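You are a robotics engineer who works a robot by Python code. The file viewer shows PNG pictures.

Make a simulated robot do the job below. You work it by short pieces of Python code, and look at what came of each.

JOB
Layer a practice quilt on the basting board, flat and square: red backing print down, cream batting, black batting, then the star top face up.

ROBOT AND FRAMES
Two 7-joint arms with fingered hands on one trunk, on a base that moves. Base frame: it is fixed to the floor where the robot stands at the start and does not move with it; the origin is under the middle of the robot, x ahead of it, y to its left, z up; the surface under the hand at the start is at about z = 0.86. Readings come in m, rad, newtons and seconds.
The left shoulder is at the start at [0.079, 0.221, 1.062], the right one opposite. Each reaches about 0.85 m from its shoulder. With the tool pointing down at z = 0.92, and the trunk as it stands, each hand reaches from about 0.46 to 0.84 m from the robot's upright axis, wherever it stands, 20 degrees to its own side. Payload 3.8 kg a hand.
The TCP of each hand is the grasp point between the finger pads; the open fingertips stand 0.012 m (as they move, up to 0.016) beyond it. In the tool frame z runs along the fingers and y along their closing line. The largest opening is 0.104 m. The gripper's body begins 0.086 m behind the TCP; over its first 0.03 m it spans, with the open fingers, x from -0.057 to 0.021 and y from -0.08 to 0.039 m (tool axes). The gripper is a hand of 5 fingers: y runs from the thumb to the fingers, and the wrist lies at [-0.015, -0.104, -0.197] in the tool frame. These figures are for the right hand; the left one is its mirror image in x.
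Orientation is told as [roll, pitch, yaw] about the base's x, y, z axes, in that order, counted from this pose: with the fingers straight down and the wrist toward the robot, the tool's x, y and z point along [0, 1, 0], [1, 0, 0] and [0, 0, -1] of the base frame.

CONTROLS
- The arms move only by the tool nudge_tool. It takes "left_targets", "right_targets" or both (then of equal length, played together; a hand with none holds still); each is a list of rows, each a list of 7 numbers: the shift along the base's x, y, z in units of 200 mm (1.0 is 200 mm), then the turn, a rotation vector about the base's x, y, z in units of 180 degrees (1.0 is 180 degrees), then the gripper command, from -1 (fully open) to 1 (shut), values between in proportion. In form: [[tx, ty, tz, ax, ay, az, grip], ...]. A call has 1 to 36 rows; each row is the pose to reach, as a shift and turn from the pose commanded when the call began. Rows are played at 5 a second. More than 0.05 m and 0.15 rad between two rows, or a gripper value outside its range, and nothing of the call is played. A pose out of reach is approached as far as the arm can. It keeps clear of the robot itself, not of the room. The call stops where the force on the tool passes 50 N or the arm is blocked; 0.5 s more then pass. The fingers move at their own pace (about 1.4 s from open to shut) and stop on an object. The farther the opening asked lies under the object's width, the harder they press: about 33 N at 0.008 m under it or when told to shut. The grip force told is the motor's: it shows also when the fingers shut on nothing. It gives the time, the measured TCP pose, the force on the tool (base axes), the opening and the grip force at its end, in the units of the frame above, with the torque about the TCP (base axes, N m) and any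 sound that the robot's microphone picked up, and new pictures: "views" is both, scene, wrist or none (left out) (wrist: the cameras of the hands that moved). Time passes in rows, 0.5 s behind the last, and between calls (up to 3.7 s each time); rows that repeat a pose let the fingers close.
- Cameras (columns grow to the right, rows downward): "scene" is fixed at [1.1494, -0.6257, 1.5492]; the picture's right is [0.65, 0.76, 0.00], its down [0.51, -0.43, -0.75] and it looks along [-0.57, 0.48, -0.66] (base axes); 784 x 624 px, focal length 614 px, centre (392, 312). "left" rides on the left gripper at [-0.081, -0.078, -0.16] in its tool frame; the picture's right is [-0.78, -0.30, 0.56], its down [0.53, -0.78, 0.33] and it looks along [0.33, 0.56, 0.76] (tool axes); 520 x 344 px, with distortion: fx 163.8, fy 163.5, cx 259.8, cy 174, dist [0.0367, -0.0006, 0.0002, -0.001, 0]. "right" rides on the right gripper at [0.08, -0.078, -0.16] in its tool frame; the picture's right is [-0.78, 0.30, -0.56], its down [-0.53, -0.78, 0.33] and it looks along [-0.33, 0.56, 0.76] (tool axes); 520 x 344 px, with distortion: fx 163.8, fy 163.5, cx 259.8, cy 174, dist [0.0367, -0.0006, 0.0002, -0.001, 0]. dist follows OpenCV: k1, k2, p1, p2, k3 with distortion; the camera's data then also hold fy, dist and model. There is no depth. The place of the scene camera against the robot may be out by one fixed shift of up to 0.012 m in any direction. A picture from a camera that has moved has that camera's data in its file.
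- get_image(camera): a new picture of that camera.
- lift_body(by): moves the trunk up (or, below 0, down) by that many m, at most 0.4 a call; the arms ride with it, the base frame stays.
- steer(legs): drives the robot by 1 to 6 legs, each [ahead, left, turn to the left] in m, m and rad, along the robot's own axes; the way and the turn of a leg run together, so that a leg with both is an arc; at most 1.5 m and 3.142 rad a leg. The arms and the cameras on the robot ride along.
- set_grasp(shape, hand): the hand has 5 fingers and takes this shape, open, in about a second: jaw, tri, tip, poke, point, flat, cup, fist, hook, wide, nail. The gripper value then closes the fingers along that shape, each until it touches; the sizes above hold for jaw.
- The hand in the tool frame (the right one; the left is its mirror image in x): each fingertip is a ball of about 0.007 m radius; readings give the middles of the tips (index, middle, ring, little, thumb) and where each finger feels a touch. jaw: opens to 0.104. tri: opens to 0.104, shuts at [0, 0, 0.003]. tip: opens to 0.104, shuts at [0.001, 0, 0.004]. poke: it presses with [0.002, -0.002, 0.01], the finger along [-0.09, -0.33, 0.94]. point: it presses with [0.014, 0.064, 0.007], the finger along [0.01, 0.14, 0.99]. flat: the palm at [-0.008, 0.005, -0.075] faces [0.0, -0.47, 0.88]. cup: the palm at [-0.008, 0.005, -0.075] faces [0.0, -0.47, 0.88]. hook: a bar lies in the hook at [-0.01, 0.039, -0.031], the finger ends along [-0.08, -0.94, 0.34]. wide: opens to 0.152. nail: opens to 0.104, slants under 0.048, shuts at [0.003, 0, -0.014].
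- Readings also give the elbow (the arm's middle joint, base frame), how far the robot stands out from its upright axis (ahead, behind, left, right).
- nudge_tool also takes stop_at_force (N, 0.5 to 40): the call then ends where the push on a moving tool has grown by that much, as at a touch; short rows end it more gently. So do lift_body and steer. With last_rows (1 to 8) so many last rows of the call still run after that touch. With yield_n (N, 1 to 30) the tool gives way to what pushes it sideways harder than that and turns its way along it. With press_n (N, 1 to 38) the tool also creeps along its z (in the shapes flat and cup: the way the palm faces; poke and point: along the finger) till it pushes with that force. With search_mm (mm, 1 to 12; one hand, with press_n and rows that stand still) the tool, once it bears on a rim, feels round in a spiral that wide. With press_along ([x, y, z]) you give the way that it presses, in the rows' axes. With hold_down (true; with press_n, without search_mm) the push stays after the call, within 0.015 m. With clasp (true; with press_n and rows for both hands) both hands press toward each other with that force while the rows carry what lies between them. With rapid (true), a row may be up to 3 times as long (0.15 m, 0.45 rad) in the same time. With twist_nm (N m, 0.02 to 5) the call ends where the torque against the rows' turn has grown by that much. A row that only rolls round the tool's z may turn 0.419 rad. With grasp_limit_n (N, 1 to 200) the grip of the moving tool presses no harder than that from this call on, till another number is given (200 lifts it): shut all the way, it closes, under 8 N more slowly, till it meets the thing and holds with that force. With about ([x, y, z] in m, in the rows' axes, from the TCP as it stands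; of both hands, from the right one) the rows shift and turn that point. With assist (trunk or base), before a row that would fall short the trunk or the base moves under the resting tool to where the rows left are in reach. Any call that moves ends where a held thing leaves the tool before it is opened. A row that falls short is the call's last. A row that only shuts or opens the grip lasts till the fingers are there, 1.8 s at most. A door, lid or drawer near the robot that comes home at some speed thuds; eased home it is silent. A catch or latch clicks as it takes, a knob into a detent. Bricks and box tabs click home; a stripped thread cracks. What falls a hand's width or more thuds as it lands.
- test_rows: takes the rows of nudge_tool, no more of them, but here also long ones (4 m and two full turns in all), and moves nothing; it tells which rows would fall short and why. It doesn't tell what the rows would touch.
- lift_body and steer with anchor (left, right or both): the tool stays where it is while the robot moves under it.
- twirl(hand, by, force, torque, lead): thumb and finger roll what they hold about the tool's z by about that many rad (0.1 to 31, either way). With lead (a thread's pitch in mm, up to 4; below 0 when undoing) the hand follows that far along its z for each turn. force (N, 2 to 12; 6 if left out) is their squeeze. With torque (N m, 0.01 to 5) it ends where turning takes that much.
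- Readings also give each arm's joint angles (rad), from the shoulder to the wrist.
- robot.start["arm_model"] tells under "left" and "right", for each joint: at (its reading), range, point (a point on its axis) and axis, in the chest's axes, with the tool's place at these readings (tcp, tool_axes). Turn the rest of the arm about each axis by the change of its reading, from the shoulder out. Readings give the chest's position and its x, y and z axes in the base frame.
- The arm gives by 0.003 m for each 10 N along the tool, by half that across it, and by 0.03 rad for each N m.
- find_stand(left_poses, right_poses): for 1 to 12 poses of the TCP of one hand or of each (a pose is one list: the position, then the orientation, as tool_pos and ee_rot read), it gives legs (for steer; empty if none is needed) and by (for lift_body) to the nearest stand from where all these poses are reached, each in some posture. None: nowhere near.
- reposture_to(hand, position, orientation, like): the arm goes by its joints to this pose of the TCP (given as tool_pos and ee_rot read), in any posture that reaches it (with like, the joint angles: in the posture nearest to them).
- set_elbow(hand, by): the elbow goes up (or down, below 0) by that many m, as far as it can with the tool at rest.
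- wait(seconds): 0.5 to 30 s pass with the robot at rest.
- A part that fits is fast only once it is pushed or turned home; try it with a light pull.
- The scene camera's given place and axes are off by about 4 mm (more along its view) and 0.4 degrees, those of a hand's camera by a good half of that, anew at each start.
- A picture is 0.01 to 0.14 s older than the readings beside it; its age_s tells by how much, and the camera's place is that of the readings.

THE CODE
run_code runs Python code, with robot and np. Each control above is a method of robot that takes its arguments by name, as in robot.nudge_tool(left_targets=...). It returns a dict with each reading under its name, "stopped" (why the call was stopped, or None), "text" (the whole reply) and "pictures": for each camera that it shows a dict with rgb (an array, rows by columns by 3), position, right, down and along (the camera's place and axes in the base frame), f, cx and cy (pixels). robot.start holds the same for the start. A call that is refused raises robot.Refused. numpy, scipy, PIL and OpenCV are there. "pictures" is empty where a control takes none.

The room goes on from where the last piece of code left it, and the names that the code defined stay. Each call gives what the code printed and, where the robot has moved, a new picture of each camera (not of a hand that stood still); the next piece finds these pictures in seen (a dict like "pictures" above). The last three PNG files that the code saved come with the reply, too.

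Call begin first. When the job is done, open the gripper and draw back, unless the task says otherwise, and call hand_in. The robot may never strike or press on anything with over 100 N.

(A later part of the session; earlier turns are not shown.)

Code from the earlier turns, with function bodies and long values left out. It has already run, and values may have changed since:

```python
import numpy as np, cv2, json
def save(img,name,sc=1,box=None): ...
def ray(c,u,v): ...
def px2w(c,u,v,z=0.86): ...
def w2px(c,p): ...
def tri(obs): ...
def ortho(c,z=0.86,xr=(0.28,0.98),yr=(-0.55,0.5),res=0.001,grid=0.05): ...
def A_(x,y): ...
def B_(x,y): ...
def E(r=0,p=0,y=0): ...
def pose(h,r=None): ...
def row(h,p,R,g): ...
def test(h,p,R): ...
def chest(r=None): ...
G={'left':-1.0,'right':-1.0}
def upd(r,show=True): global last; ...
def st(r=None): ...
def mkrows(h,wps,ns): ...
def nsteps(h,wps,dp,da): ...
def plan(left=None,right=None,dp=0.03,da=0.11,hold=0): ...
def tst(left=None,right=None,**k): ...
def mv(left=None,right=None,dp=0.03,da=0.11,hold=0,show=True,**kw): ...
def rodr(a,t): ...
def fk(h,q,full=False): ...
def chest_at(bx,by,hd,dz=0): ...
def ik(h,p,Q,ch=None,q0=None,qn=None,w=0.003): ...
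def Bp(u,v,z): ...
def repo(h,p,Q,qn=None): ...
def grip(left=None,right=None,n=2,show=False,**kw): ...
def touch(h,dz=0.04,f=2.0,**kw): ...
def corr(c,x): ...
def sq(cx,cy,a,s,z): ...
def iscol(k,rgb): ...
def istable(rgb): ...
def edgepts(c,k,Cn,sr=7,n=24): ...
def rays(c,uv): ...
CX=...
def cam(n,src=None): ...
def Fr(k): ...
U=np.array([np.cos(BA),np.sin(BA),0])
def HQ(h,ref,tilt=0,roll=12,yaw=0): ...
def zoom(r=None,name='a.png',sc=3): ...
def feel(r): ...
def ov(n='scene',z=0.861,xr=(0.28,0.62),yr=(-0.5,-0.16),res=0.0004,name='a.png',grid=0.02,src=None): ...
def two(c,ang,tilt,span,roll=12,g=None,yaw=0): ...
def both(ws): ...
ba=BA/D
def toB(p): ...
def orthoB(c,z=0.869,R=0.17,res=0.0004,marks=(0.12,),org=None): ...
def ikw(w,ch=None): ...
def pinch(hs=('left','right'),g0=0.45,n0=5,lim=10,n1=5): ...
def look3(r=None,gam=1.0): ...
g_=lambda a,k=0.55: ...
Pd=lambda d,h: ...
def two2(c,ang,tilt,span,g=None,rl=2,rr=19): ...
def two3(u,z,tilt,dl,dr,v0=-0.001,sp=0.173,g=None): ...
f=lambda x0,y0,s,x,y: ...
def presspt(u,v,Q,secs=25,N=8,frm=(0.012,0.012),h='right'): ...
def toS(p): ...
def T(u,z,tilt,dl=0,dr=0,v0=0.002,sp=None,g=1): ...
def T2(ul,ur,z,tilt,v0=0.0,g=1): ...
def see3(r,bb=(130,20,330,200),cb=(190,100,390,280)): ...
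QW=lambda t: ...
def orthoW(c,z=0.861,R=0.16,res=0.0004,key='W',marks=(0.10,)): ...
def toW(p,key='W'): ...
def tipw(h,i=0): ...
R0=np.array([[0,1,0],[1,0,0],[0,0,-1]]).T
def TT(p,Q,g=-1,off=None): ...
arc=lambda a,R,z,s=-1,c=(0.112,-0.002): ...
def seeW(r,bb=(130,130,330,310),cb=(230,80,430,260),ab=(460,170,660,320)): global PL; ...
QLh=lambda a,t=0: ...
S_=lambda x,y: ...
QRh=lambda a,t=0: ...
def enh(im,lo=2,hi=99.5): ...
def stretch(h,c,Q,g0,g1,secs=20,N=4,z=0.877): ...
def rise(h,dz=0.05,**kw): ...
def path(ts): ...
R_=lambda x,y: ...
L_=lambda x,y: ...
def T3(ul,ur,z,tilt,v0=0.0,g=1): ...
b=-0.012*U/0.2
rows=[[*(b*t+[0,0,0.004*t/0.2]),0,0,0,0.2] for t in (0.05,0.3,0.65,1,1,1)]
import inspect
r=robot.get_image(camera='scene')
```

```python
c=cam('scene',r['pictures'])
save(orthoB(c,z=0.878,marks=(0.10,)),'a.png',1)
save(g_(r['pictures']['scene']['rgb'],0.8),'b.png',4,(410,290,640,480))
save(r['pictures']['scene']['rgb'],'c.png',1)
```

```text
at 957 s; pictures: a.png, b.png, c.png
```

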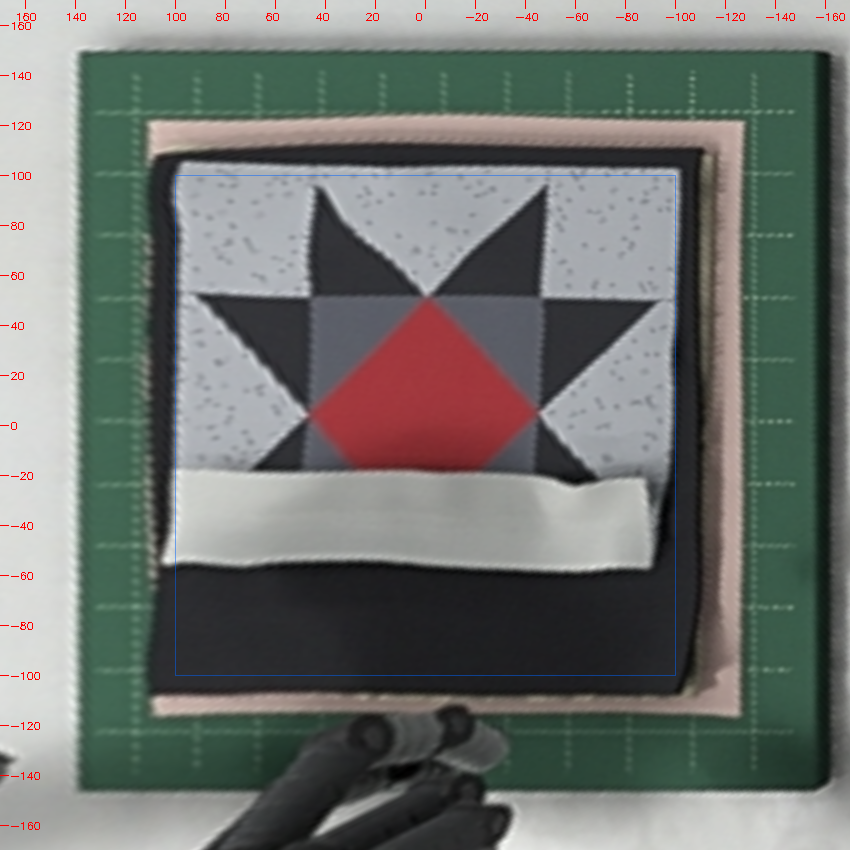

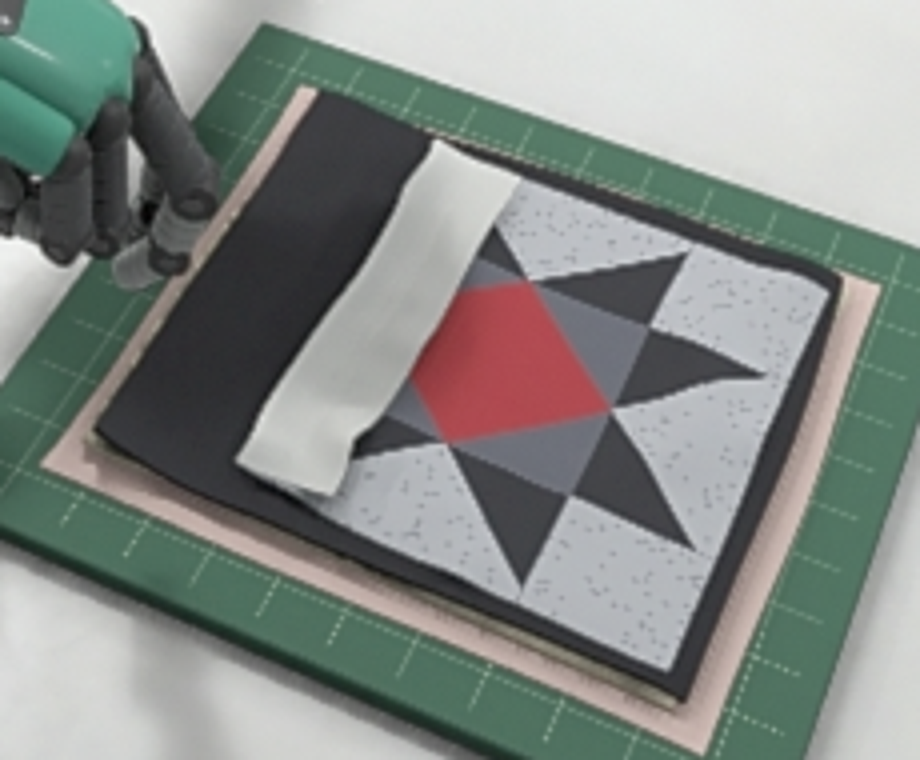

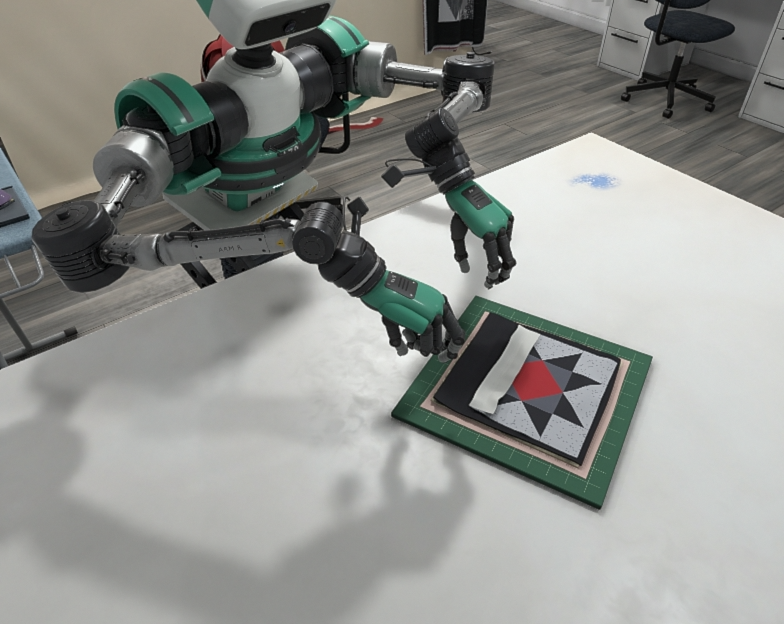

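```python
PL={h:robot.get_image(camera=h)['pictures'][h] for h in ('left','right','scene')}
save(g_(PL['right']['rgb'],0.8),'b.png',3,(0,40,340,320))
save(g_(PL['left']['rgb'],0.8),'c.png',3,(180,40,520,320))
save(g_(PL['scene']['rgb'],0.8),'a.png',9,(455,310,565,425))
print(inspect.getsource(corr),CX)
```

```text
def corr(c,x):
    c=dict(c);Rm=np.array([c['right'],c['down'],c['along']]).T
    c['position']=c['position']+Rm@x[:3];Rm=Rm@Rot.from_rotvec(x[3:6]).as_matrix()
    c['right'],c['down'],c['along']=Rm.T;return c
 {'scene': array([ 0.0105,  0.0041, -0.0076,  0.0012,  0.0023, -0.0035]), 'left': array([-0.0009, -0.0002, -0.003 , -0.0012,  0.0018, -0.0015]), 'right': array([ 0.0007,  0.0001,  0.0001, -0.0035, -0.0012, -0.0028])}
at 957 s; pictures: b.png, c.png, a.png
```

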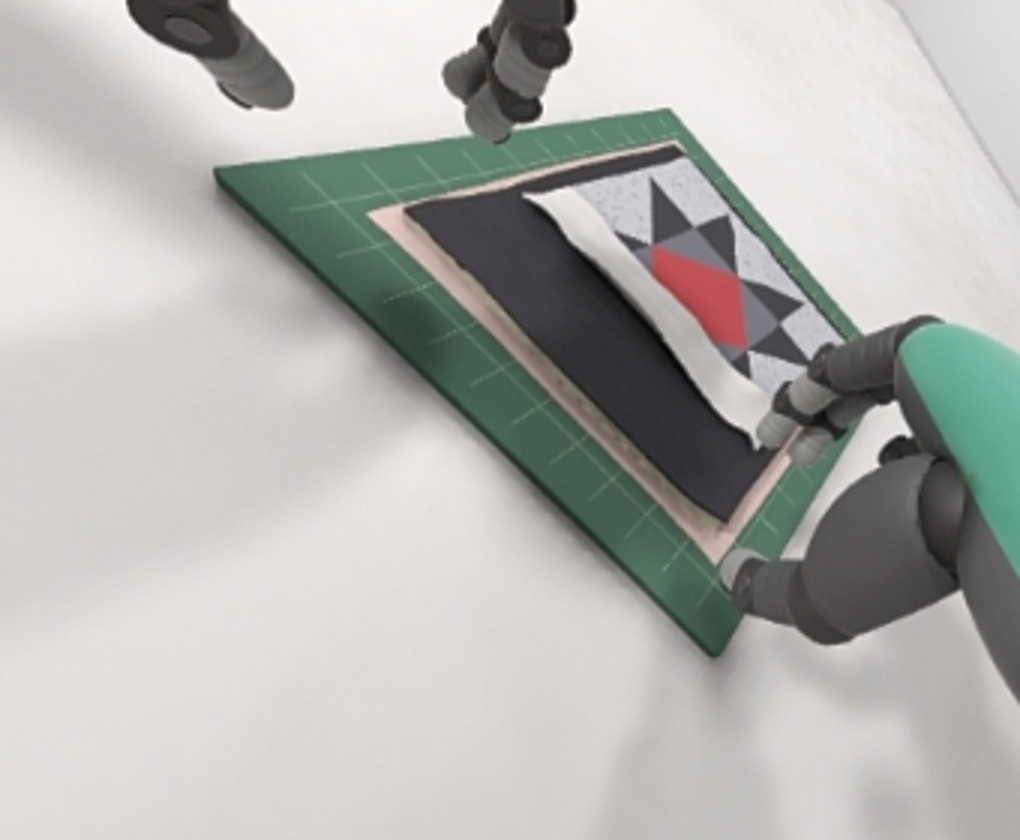

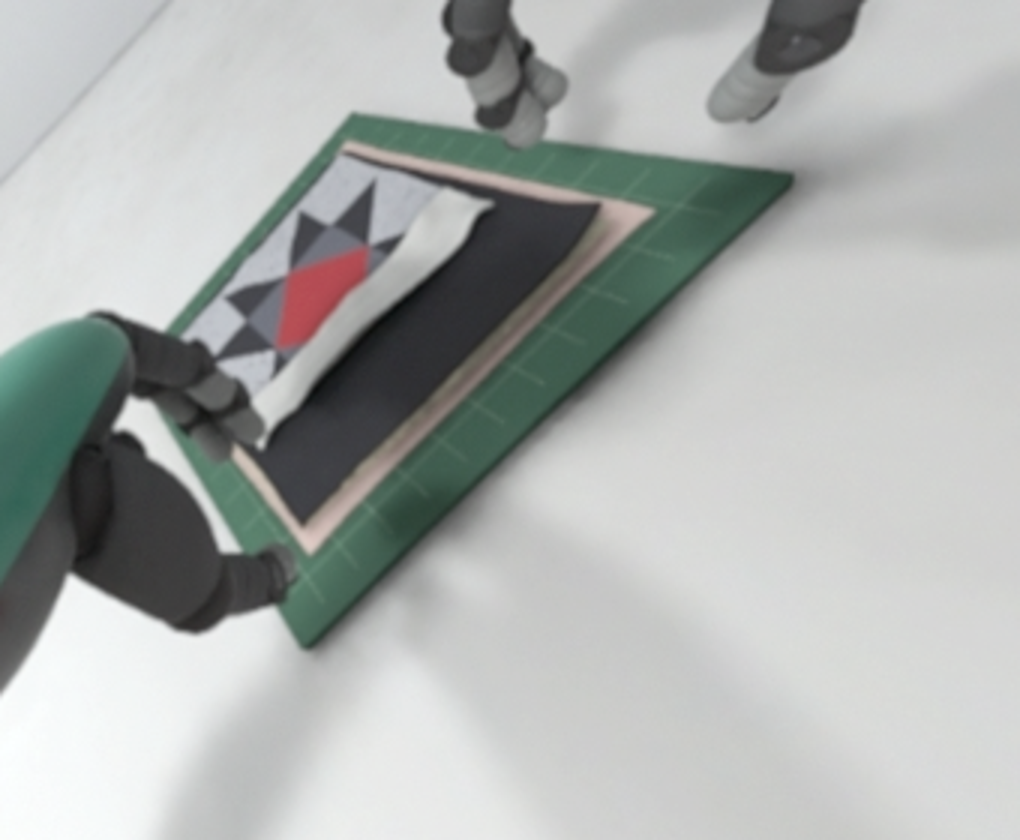

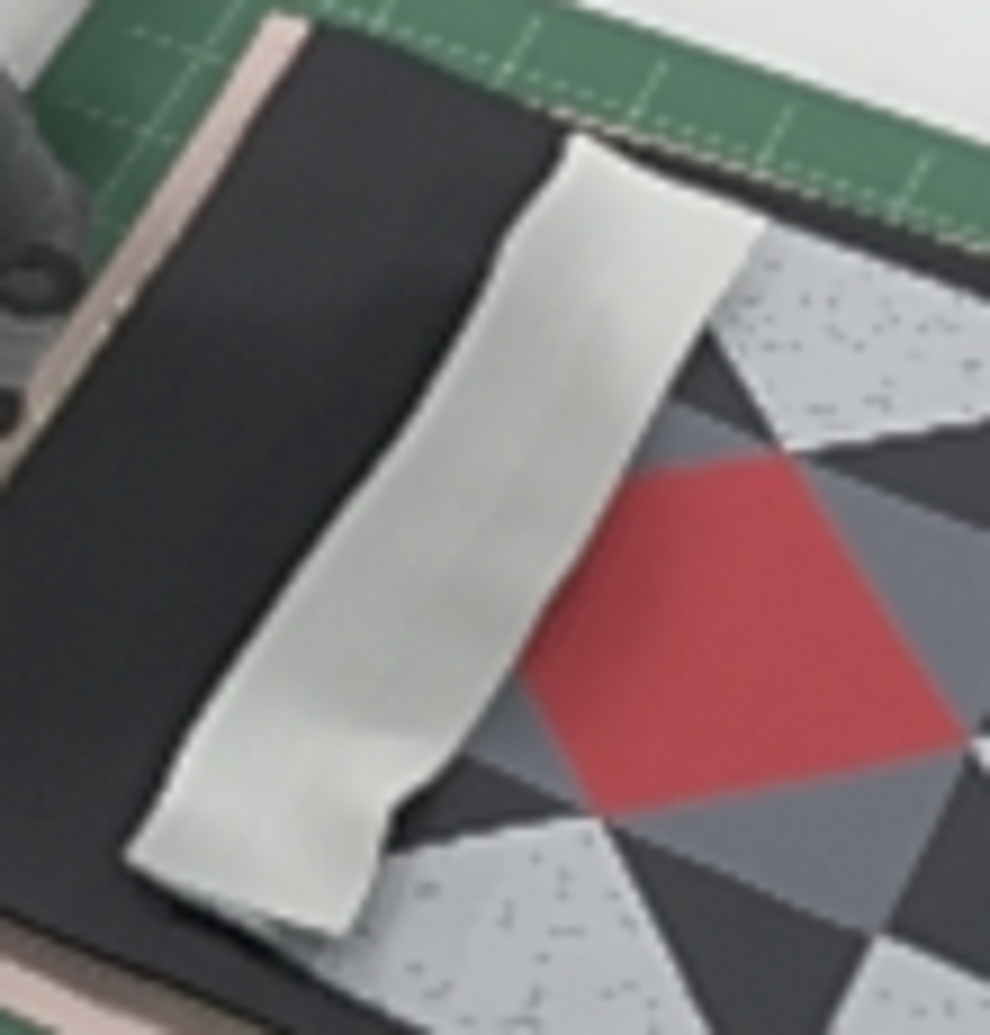

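```python
cs,cr,cl=cam('scene',PL),cam('right',PL),cam('left',PL)
S=lambda x,y:(cs,455+x/9-0.5,310+y/9-0.5)
Rr=lambda x,y:(cr,x/3-0.5,40+y/3-0.5)
Ll=lambda x,y:(cl,180+x/3-0.5,40+y/3-0.5)
for n,o in (('lipR',[S(347,935),Rr(573,186)]),('foldR',[S(128,857),Rr(525,196)]),('lipL',[S(766,220),Ll(442,187)]),('foldL',[S(575,133),Ll(494,204),Rr(757,448)]),('redfar',[S(968,742),Rr(741,283),Ll(288,277)])):
    p,e=tri(o);print(n,np.round(toB(p),4),np.round(e,4))
save(g_(PL['right']['rgb'],0.8),'b.png',9,(160,85,275,200))
save(g_(PL['left']['rgb'],0.8),'c.png',9,(245,85,360,200))
```

```text
lipR [-0.0303  0.0354  0.842 ] [0.0725 0.0725]
foldR [-0.0689  0.0308  0.8473] [0.0745 0.0745]
lipL [-0.0326 -0.0366  0.958 ] [0.0491 0.0491]
foldL [-0.0763 -0.0526  0.9536] [0.0706 0.0299 0.0433]
redfar [ 0.0513 -0.0035  0.878 ] [0.0018 0.0043 0.0028]
at 957 s; pictures: b.png, c.png
```

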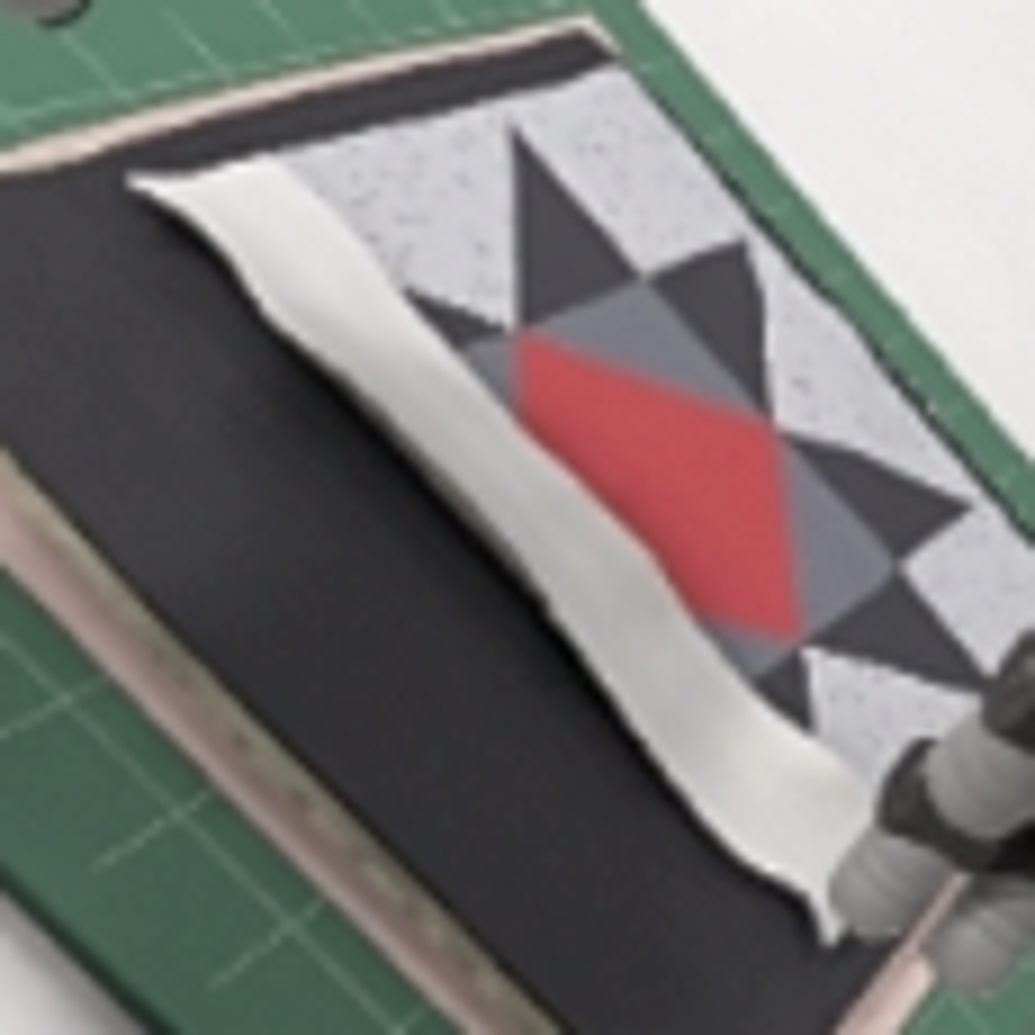

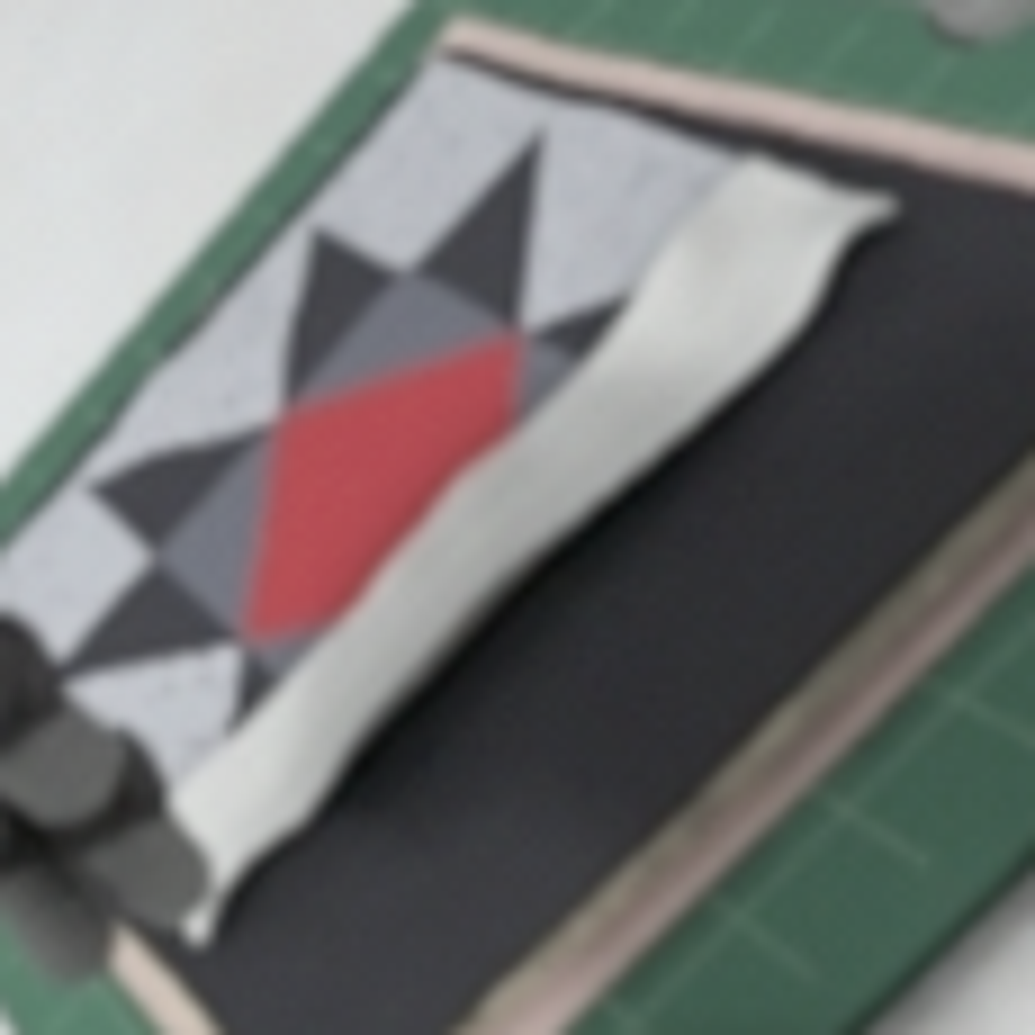

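```python
R9=lambda x,y:(cr,160+x/9-0.5,85+y/9-0.5)
L9=lambda x,y:(cl,245+x/9-0.5,85+y/9-0.5)
for n,o in (('lipR',[S(347,935),L9(755,152)]),('foldR',[S(128,857),L9(900,203),R9(830,945)]),('lipL',[S(766,220),R9(270,156)]),('foldL',[S(575,133),R9(127,180),L9(198,948)]),('redfar',[S(968,742),R9(777,430),L9(280,415)]),('redR',[S(600,818),R9(803,645),L9(522,335)]),('redL',[S(787,453),R9(515,335),L9(243,640)]),('kink',[S(393,805),L9(650,262),R9(815,735)]),('mid',[S(575,565),R9(650,550),L9(455,483)])):
    p,e=tri(o);print(n,np.round(toB(p),4),np.round(e,4))
```

```text
lipR [-0.0188 -0.0956  0.888 ] [0.0003 0.0003]
foldR [-0.055  -0.0955  0.8848] [0.0003 0.0008 0.0011]
lipL [-0.0176  0.0969  0.88  ] [0.0007 0.0007]
foldL [-0.0535  0.0973  0.8845] [0.0004 0.0014 0.0011]
redfar [ 0.0512 -0.0032  0.8794] [0.0006 0.0017 0.0011]
redR [ 0.0053 -0.0469  0.879 ] [0.0006 0.0012 0.0007]
redL [0.0045 0.0448 0.879 ] [0.0006 0.0021 0.0016]
kink [-0.0216 -0.0657  0.8884] [0.0019 0.0022 0.0021]
mid [-0.0172 -0.009   0.8868] [0.0041 0.0036 0.0008]
at 957 s; pictures: none, as the robot has not moved
```

```python
r=upd(robot.set_grasp(shape='hook',hand='right'),False);G['right']=-1
print(r['right_fingertips'],r['right_grip_width'])
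for g in (-0.5,0.0,0.5):
    r=grip(right=g,n=3);print(g,r['right_fingertips'])
r=grip(right=-1,n=4,views='both')
save(g_(r['pictures']['scene']['rgb'],0.7),'a.png',5,(340,250,540,420))
save(g_(robot.get_image(camera='left')['pictures']['left']['rgb'],0.7),'c.png',3,(260,0,520,160))
save(g_(r['pictures']['right']['rgb'],0.7),'b.png',3,(160,80,500,344))
```

```text
[[0.0081, 0.0345, -0.0156], [-0.0113, 0.0379, -0.0085], [-0.0277, 0.036, -0.0127], [-0.0461, 0.0247, -0.0283], [0.0461, 0.051, -0.0419]] 0.0401
-0.5 [[0.0076, 0.0201, -0.024], [-0.0114, 0.022, -0.018], [-0.0281, 0.0165, -0.0231], [-0.0448, 0.0107, -0.0371], [0.0494, 0.0482, -0.0415]]
0.0 [[0.0075, 0.012, -0.0331], [-0.0099, 0.0141, -0.0295], [-0.0275, 0.0085, -0.0337], [-0.0445, 0.0047, -0.0459], [0.0469, 0.0487, -0.0424]]
0.5 [[0.0067, 0.0055, -0.0423], [-0.0094, 0.0045, -0.0379], [-0.027, 0.0035, -0.0433], [-0.0444, 0.0021, -0.0511], [0.0392, 0.0517, -0.0432]]
at 966 s; pictures: scene, a.png, c.png, b.png
```

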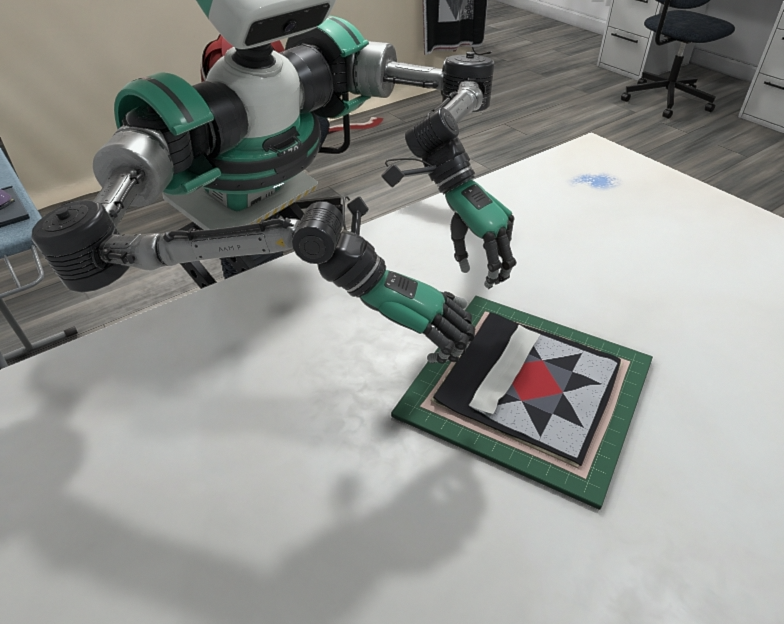

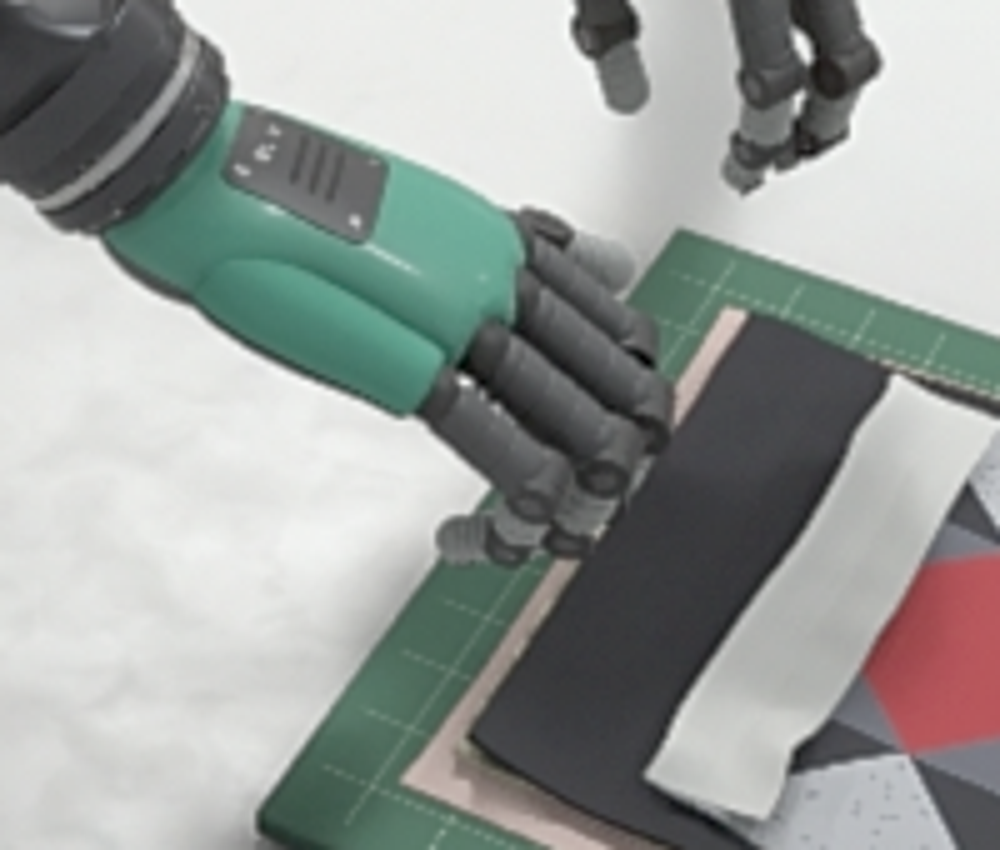

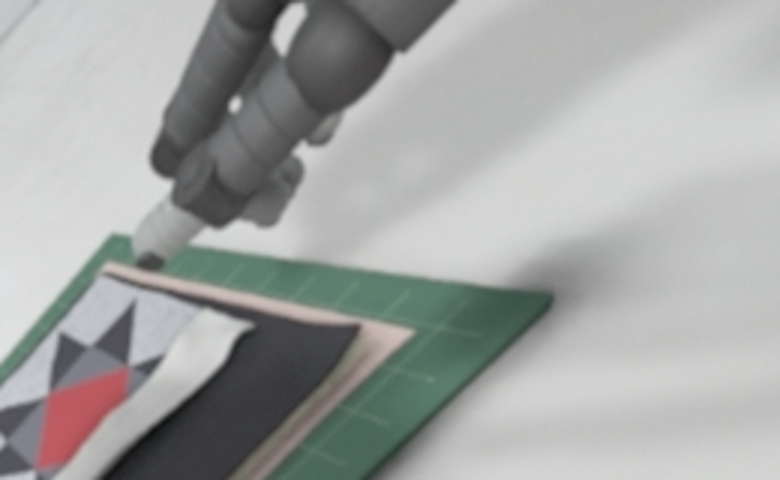

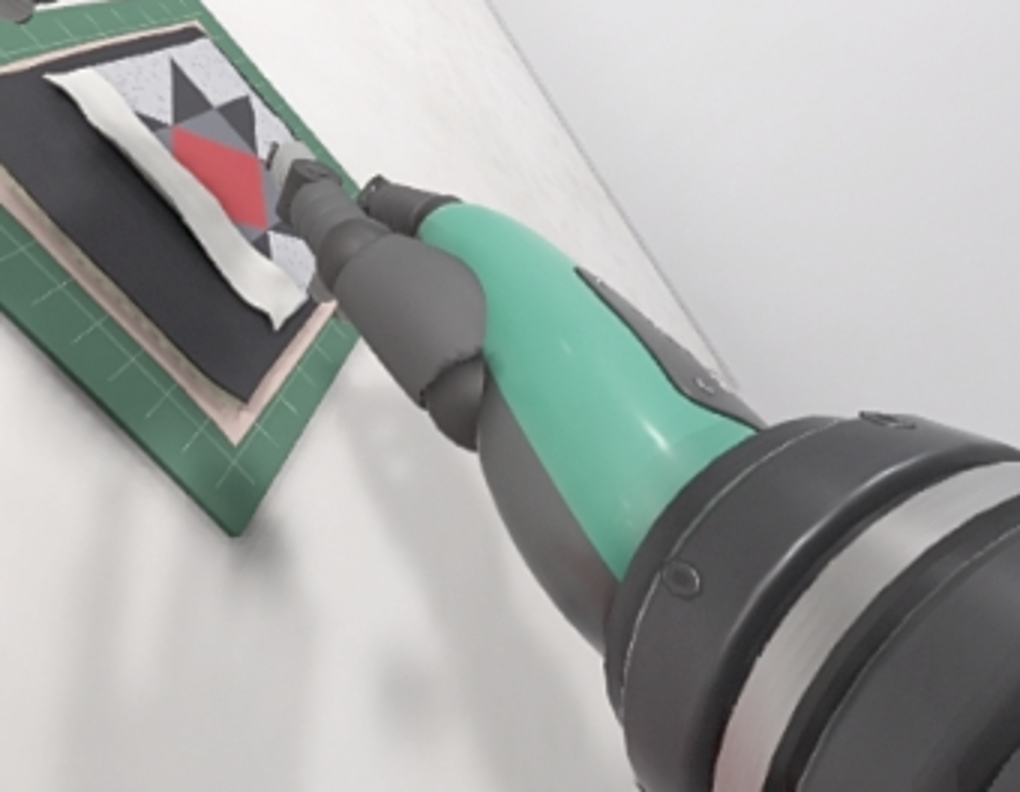

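```python
r=upd(robot.set_grasp(shape='tri',hand='right'),False);G['right']=-1
r=grip(right=0.0,left=-0.3,n=4)
print(r['right_fingertips'],r['left_fingertips'])
FI=np.array(r['right_fingertips'][0]);FM=np.array(r['right_fingertips'][1]);FT=np.array(r['right_fingertips'][4])
for yw in (15,25,35):
    QL=HQ('left',ba,0,2,yw)
    print('L',yw,tst(left=[(Bp(0.05,0.06,0.94),QL,-0.3),(Bp(0.05,0.06,0.888),QL,-0.3)],dp=0.05)[:400])
for tl in (-10,-18):
  for yw in (15,30):
    QR=HQ('right',ba,tl,2,yw)
    off=(FI+FM)/2
    print('R',tl,yw,[np.round(QR.apply(R0@f)[2],4) for f in (FI,FM,FT)],tst(right=[TT(Bp(0.0,-0.075,0.93),QR,0,off),TT(Bp(0.0,-0.075,0.888),QR,0,off),TT(Bp(-0.08,-0.075,0.888),QR,0,off)],dp=0.05)[:400])
```

```text
[[0.0087, 0.0329, 0.0038], [-0.0094, 0.0326, 0.0038], [-0.0253, -0.0074, -0.0545], [-0.0366, -0.0078, -0.0606], [0.0001, -0.0349, 0.0033]] [[-0.0082, 0.0406, 0.004], [0.0092, 0.0402, 0.0032], [0.0245, -0.0065, -0.055], [0.0357, -0.0081, -0.0619], [0.0001, -0.042, 0.0029]]
L 15 left hand would fall short: row 4, 5, 6 (row 4: the arm is stretched; short by 0.043 m and 0.035 rad; no clear posture reaches the last pose from here; it does with the base 0.1 m ahead and 0.0 to the left; with assist the robot looks for a place from which the rows are in reach)
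L 25 left hand would fall short: row 4, 5, 6 (row 4: the arm is stretched; short by 0.043 m and 0.035 rad; no clear posture reaches the last pose from here; it does with the base 0.1 m ahead and 0.0 to the left; with assist the robot looks for a place from which the rows are in reach)
L 35 left hand would fall short: row 4, 5, 6 (row 4: the arm is stretched; short by 0.045 m and 0.087 rad; no clear posture reaches the last pose from here; it does with the base 0.1 m ahead and 0.0 to the left; with assist the robot looks for a place from which the rows are in reach)
R -10 15 [np.float64(-0.0086), np.float64(-0.0099), np.float64(0.0026)] every row is in reach
R -10 30 [np.float64(-0.0076), np.float64(-0.0098), np.float64(0.002)] right hand would fall short: row 4, 5 (row 4: the arm is stretched; short by 0.008 m and 0.035 rad; another posture of the arm reaches the last pose; with assist the robot looks for a place from which the rows are in reach)
R -18 15 [np.float64(-0.0124), np.float64(-0.0144), np.float64(0.0073)] right hand would fall short: row 5, 6 (row 5: the arm is stretched; short by 0.012 m and 0.052 rad; another posture of the arm reaches the last pose; with assist the robot looks for a place from which the rows are in reach)
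R -18 30 [np.float64(-0.0108), np.float64(-0.0141), np.float64(0.0062)] right hand would fall short: row 4, 5, 6 (row 4: the arm is stretched; short by 0.004 m and 0.017 rad; another posture of the arm reaches the last pose; with assist the robot looks for a place from which the rows are in reach)
at 969 s; pictures: scene, right, left
```

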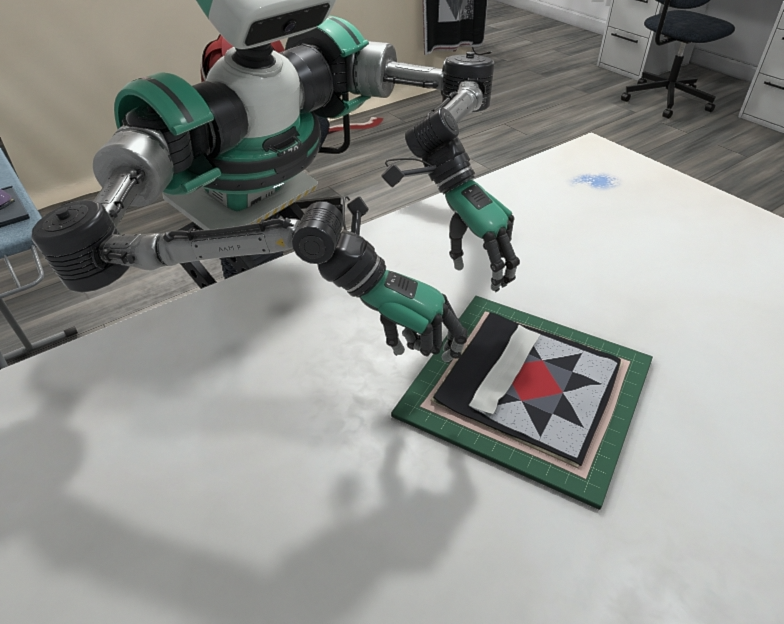

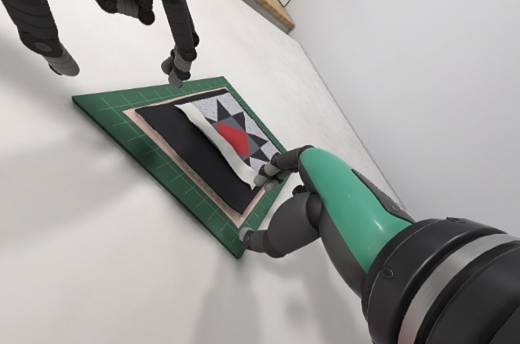

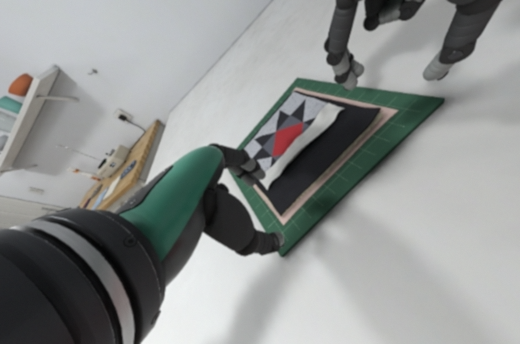

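```python
r=upd(robot.set_grasp(shape='flat',hand='left'),False);G['left']=-1
print(r['left_fingertips'],r['left_grip_width'])
LF=np.array(r['left_fingertips'])
for tl in (0,-10,-20):
  for rl in (0,):
    for yw in (25,40):
        QL=HQ('left',ba,tl,rl,yw)
        print(tl,rl,yw,[np.round(QL.apply(R0@f)[2],4) for f in LF],tst(left=[TT(Bp(0.04,0.04,0.94),QL,-1,LF[1]),TT(Bp(0.04,0.04,0.885),QL,-1,LF[1])],dp=0.05)[:150])
```

```text
[[-0.0112, 0.0951, -0.0233], [0.0116, 0.1042, -0.017], [0.033, 0.0943, -0.0193], [0.0566, 0.0674, -0.0277], [-0.0481, 0.0533, -0.046]] 0.0961
0 0 25 [np.float64(0.0233), np.float64(0.017), np.float64(0.0193), np.float64(0.0277), np.float64(0.046)] every row is in reach
0 0 40 [np.float64(0.0233), np.float64(0.017), np.float64(0.0193), np.float64(0.0277), np.float64(0.046)] every row is in reach
-10 0 25 [np.float64(0.0088), np.float64(-0.0005), np.float64(0.0017), np.float64(0.0125), np.float64(0.0404)] every row is in reach
-10 0 40 [np.float64(0.0115), np.float64(0.0016), np.float64(0.0028), np.float64(0.012), np.float64(0.0436)] every row is in reach
-20 0 25 [np.float64(-0.006), np.float64(-0.018), np.float64(-0.0159), np.float64(-0.003), np.float64(0.0337)] left hand would fall short: row 5, 6, 7 (row 5: the arm is stretched; short by 0.006 m and 0.035 rad; the last pose is in reach with the trunk moved b
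-20 0 40 [np.float64(-0.0006), np.float64(-0.0139), np.float64(-0.0138), np.float64(-0.0041), np.float64(0.0398)] left hand would fall short: row 6, 7, 8 (row 6: the arm is stretched; short by 0.007 m and 0.052 rad; the last pose is in reach with the trunk moved b
at 970 s; pictures: scene, left
```

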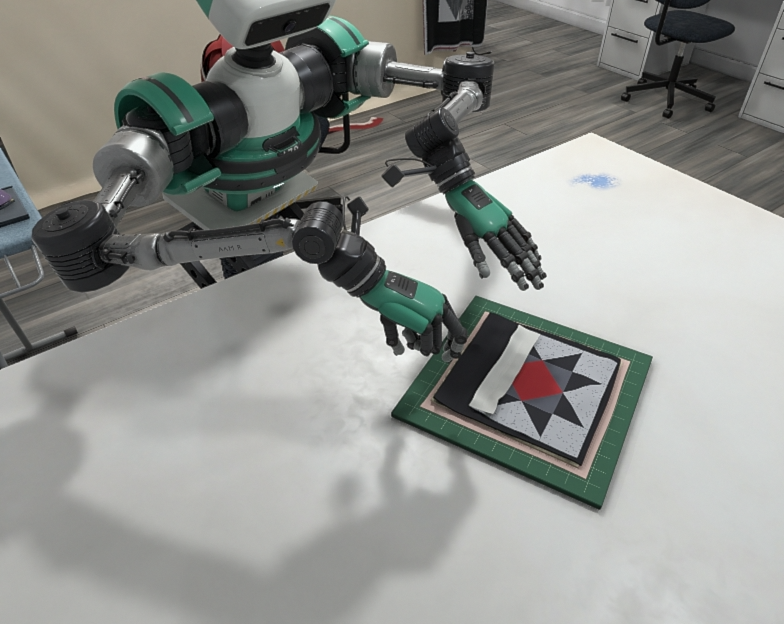

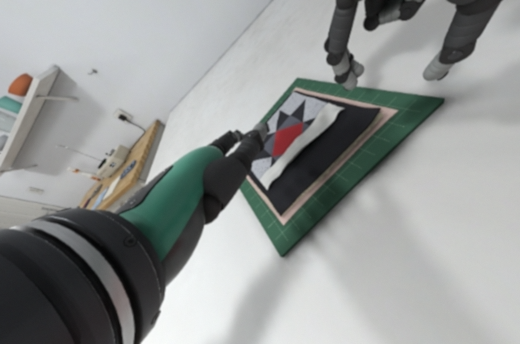

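```python
best=min(np.arange(-10,10.1,0.5),key=lambda rl:abs(HQ('left',ba,-10,rl,40).apply(R0@(LF[1]-LF[2]))[2]));print(best)
QL=HQ('left',ba,-10,best,40)
print([np.round(QL.apply(R0@f)[2],4) for f in LF])
pin=(0.055,0.025)
print(tst(left=[TT(Bp(*pin,0.95),QL,-1,LF[1]),TT(Bp(*pin,0.885),QL,-1,LF[1])],dp=0.05)[:300])
r=mv(left=[TT(Bp(*pin,0.96),QL,-1,LF[1]),TT(Bp(*pin,0.91),QL,-1,LF[1])],dp=0.02,hold=2,views='scene')
print([np.round(toB(tipw('left',i)),4) for i in range(5)])
```

```text
3.0
[np.float64(0.012), np.float64(0.0009), np.float64(0.0009), np.float64(0.0089), np.float64(0.0457)]
every row is in reach
t 973.1 stopped: None
   left [ 0.7625 -0.0019  0.9074] [ -9.3   7.6 -20.2] F [-0.3, 0.7, -0.1] w 0.0 gf 0.1 q [ 1.81 -0.14 -1.48  0.34  1.69 -1.13 -0.07]
   right [ 0.737 -0.203  0.958] [-0.3 -7.8 38.6] F [0.2, -0.2, 0.4] w 0.0518 gf 0.0 q [ 1.71  1.08 -1.32  1.65  1.45 -0.98  0.13]
[array([0.0344, 0.0151, 0.9197]), array([0.0557, 0.026 , 0.9101]), array([0.061 , 0.049 , 0.9086]), array([0.0607, 0.0795, 0.9207]), array([-0.0071,  0.0183,  0.9518])]
at 973 s; pictures: scene, left
```

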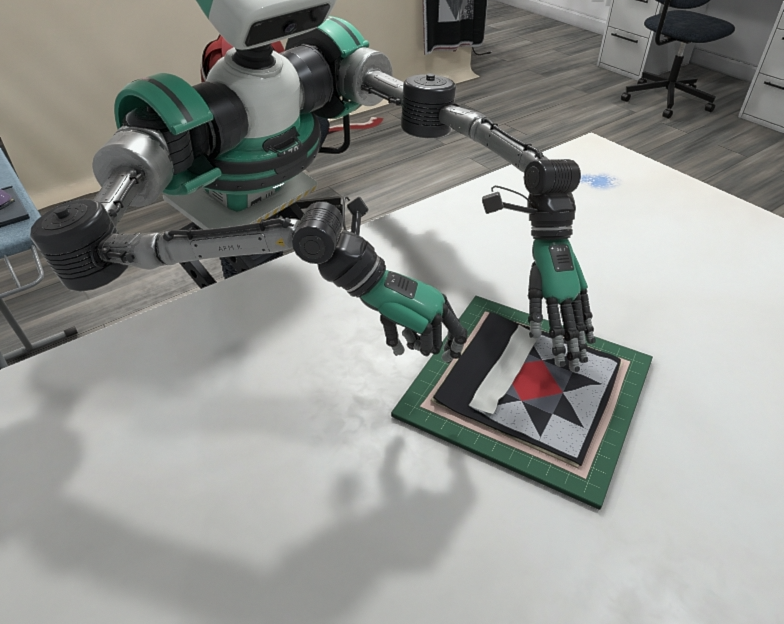

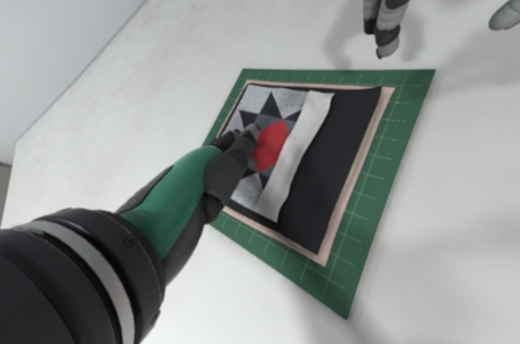

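```python
QR=HQ('right',ba,-11,2,12)
off=(FI+FM)/2
best=min(np.arange(-6,8.1,0.5),key=lambda rl:abs(HQ('right',ba,-11,rl,12).apply(R0@(FI-FM))[2]));print(best)
QR=HQ('right',ba,-11,best,12)
print([np.round(QR.apply(R0@f)[2],4) for f in (FI,FM,FT)])
print(tst(right=[TT(Bp(0.0,-0.073,0.95),QR,0,off),TT(Bp(0.0,-0.073,0.886),QR,0,off),TT(Bp(-0.08,-0.073,0.886),QR,0,off)],dp=0.05)[:300])
r=mv(left=[TT(Bp(*pin,0.893),QL,-1,LF[1])],dp=0.005,hold=1,show=False)
r=touch('left',0.015,1.5);print([np.round(toB(tipw('left',i)),4) for i in range(5)],r.get('left_touch'))
r=grip(left=-1,n=10,press_n=4,press_along=[0,0,-1],hold_down=True);print(r['stopped'],r['left_wrist_force'],[np.round(toB(tipw('left',i)),4) for i in range(5)],r.get('left_touch'))
r=mv(right=[TT(Bp(0.0,-0.073,0.95),QR,0,off),TT(Bp(0.0,-0.073,0.905),QR,0,off)],dp=0.015,hold=2,views='both')
print([np.round(toB(tipw('right',i)),4) for i in range(5)])
save(g_(r['pictures']['scene']['rgb'],0.8),'a.png',5,(410,290,640,480))
```

```text
-2.0
[np.float64(-0.0098), np.float64(-0.0099), np.float64(0.0033)]
every row is in reach
t 976.3 stopped: stopped in row 6 (left hand): the force on the tool changed by as much as was asked; the commanded pose now lies on the row's line, as far along as the tool got
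   left [ 0.7649 -0.0042  0.8788] [ -9.1   7.2 -20.2] F [0.8, -0.1, 0.3] w 0.0 gf 0.0 q [ 1.75 -0.2  -1.37  0.24  1.58 -1.09 -0.13]
   right [ 0.7371 -0.203   0.9577] [-0.3 -7.8 38.6] F [0.8, 0.2, -0.3] w 0.0518 gf 0.0 q [ 1.7   1.08 -1.32  1.65  1.45 -0.98  0.13]
[array([0.0357, 0.0121, 0.8917]), array([0.0569, 0.0224, 0.8835]), array([0.0656, 0.0442, 0.8866]), array([0.0621, 0.0765, 0.8928]), array([-0.006 ,  0.0154,  0.9236])] None
None [-0.3, 0.1, 2.9] [array([0.0364, 0.0112, 0.8907]), array([0.0581, 0.0197, 0.8828]), array([0.0659, 0.0419, 0.8839]), array([0.0627, 0.0757, 0.8916]), array([-0.0057,  0.0147,  0.9222])] None
t 981.3 stopped: None
   left [ 0.767  -0.005   0.8781] [ -9.2   6.6 -20.4] F [0.7, -0.5, 3.6] w 0.0 gf 0.0 q [ 1.75 -0.22 -1.37  0.2   1.6  -1.08 -0.16]
   right [ 0.8235 -0.1551  0.9151] [ 0.3 10.6 32.5] F [0.5, -0.3, -0.2] w 0.0518 gf 0.1 q [ 1.77  0.42 -1.35  0.69  1.44 -1.24 -0.09]
[array([-0.0021, -0.0653,  0.9054]), array([ 0.0015, -0.0831,  0.9053]), array([-0.0231, -0.1049,  0.9699]), array([-0.02  , -0.1158,  0.9759]), array([-0.0653, -0.0877,  0.9183])]
at 981 s; pictures: scene, right, left, a.png
```

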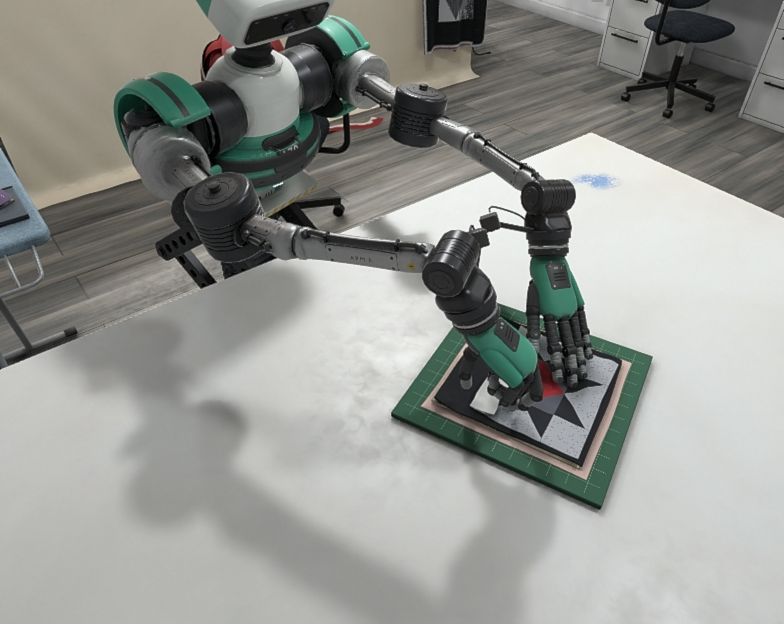

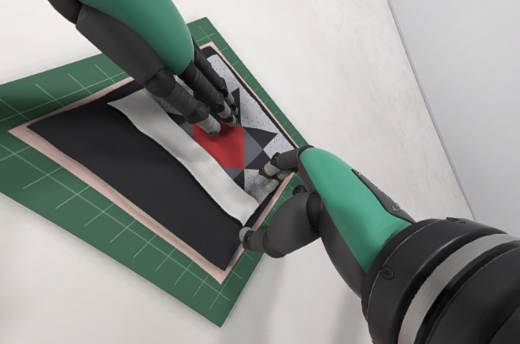

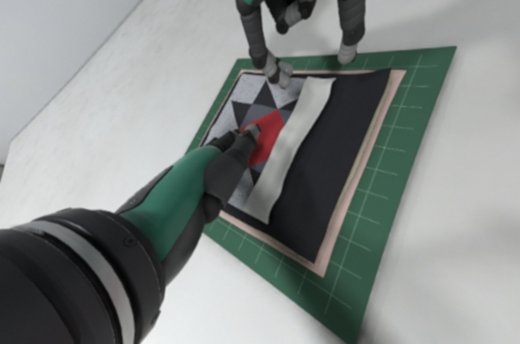

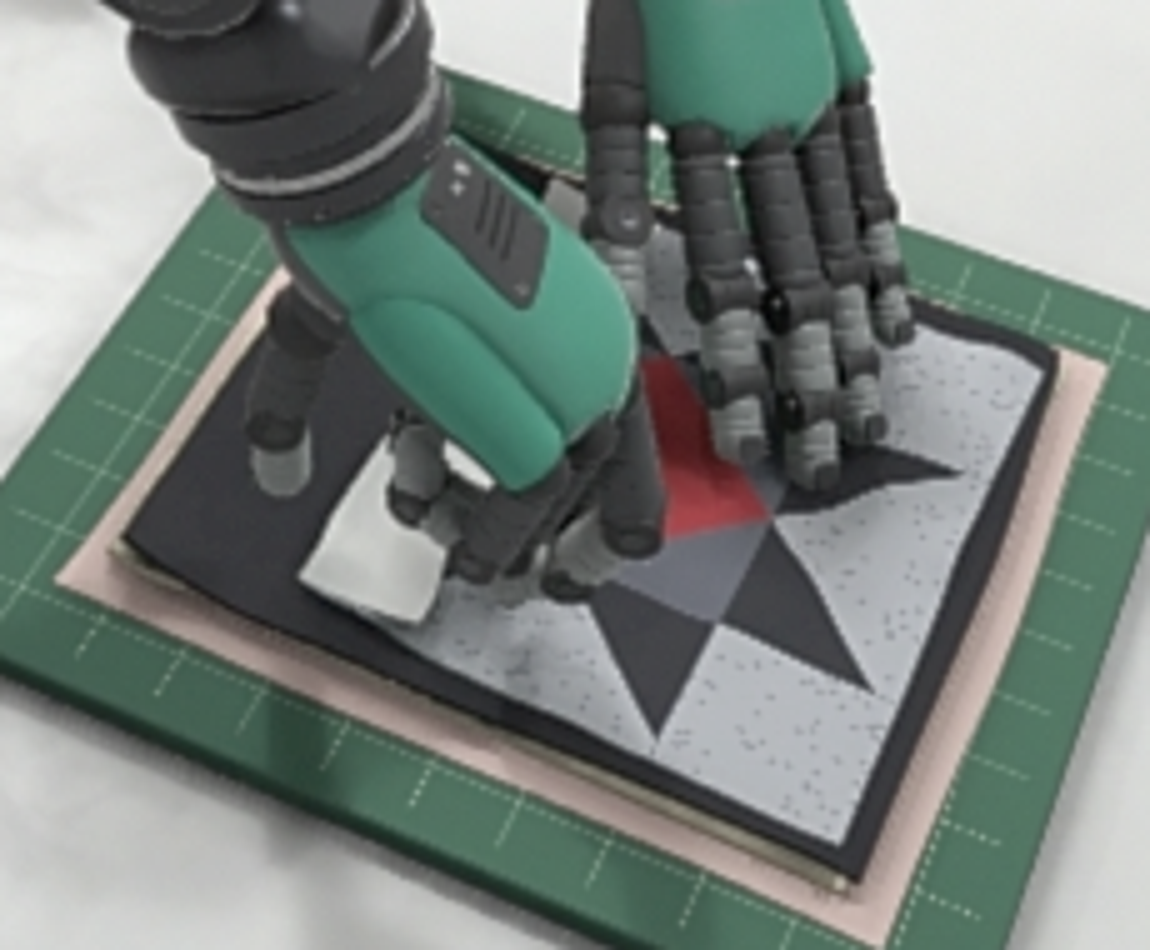

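```python
r=mv(right=[TT(Bp(0.0,-0.073,0.892),QR,0,off)],dp=0.004,hold=1,show=False)
r=touch('right',0.012,1.2,show=False);print(r['stopped'],r['right_wrist_force'],[np.round(toB(tipw('right',i)),4) for i in (0,1,4)],r.get('right_touch'))
zt=tipw('right',0)[2]
r=mv(right=[TT(Bp(0.0,-0.073,0.8875),QR,0,off)],dp=0.002,hold=2,views='both')
print([np.round(toB(tipw('right',i)),4) for i in (0,1,4)])
def see4(r,ab=(410,290,640,480),lb=(200,20,400,240),rb=(90,50,320,290)):
    global PL
    PL=dict(r['pictures'])
    for h in ('left','right','scene'):
        if h not in PL: PL[h]=robot.get_image(camera=h)['pictures'][h]
    save(g_(PL['scene']['rgb'],0.8),'a.png',4,ab);save(g_(PL['left']['rgb'],0.8),'c.png',4,lb);save(g_(PL['right']['rgb'],0.8),'b.png',4,rb)
see4(r)
```

```text
stopped in row 5 (right hand): the force on the tool changed by as much as was asked; the commanded pose now lies on the row's line, as far along as the tool got [0.1, 0.6, 0.4] [array([-0.0003, -0.063 ,  0.8865]), array([ 0.0032, -0.0807,  0.8865]), array([-0.0636, -0.0854,  0.8993])] None
t 985.5 stopped: None
   left [ 0.7667 -0.0049  0.8779] [ -9.2   6.6 -20.4] F [0.8, -0.4, 3.9] w 0.0 gf 0.0 q [ 1.75 -0.22 -1.37  0.2   1.6  -1.08 -0.16]
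   right [ 0.8242 -0.154   0.8957] [ 0.1 10.9 32.6] F [0.3, -0.1, 0.6] w 0.0519 gf 0.1 q [ 1.74  0.41 -1.34  0.69  1.42 -1.22 -0.1 ]
[array([-0.0011, -0.0645,  0.8858]), array([ 0.0025, -0.0823,  0.8858]), array([-0.0642, -0.087 ,  0.8991])]
at 986 s; pictures: scene, right, a.png, c.png, b.png
```

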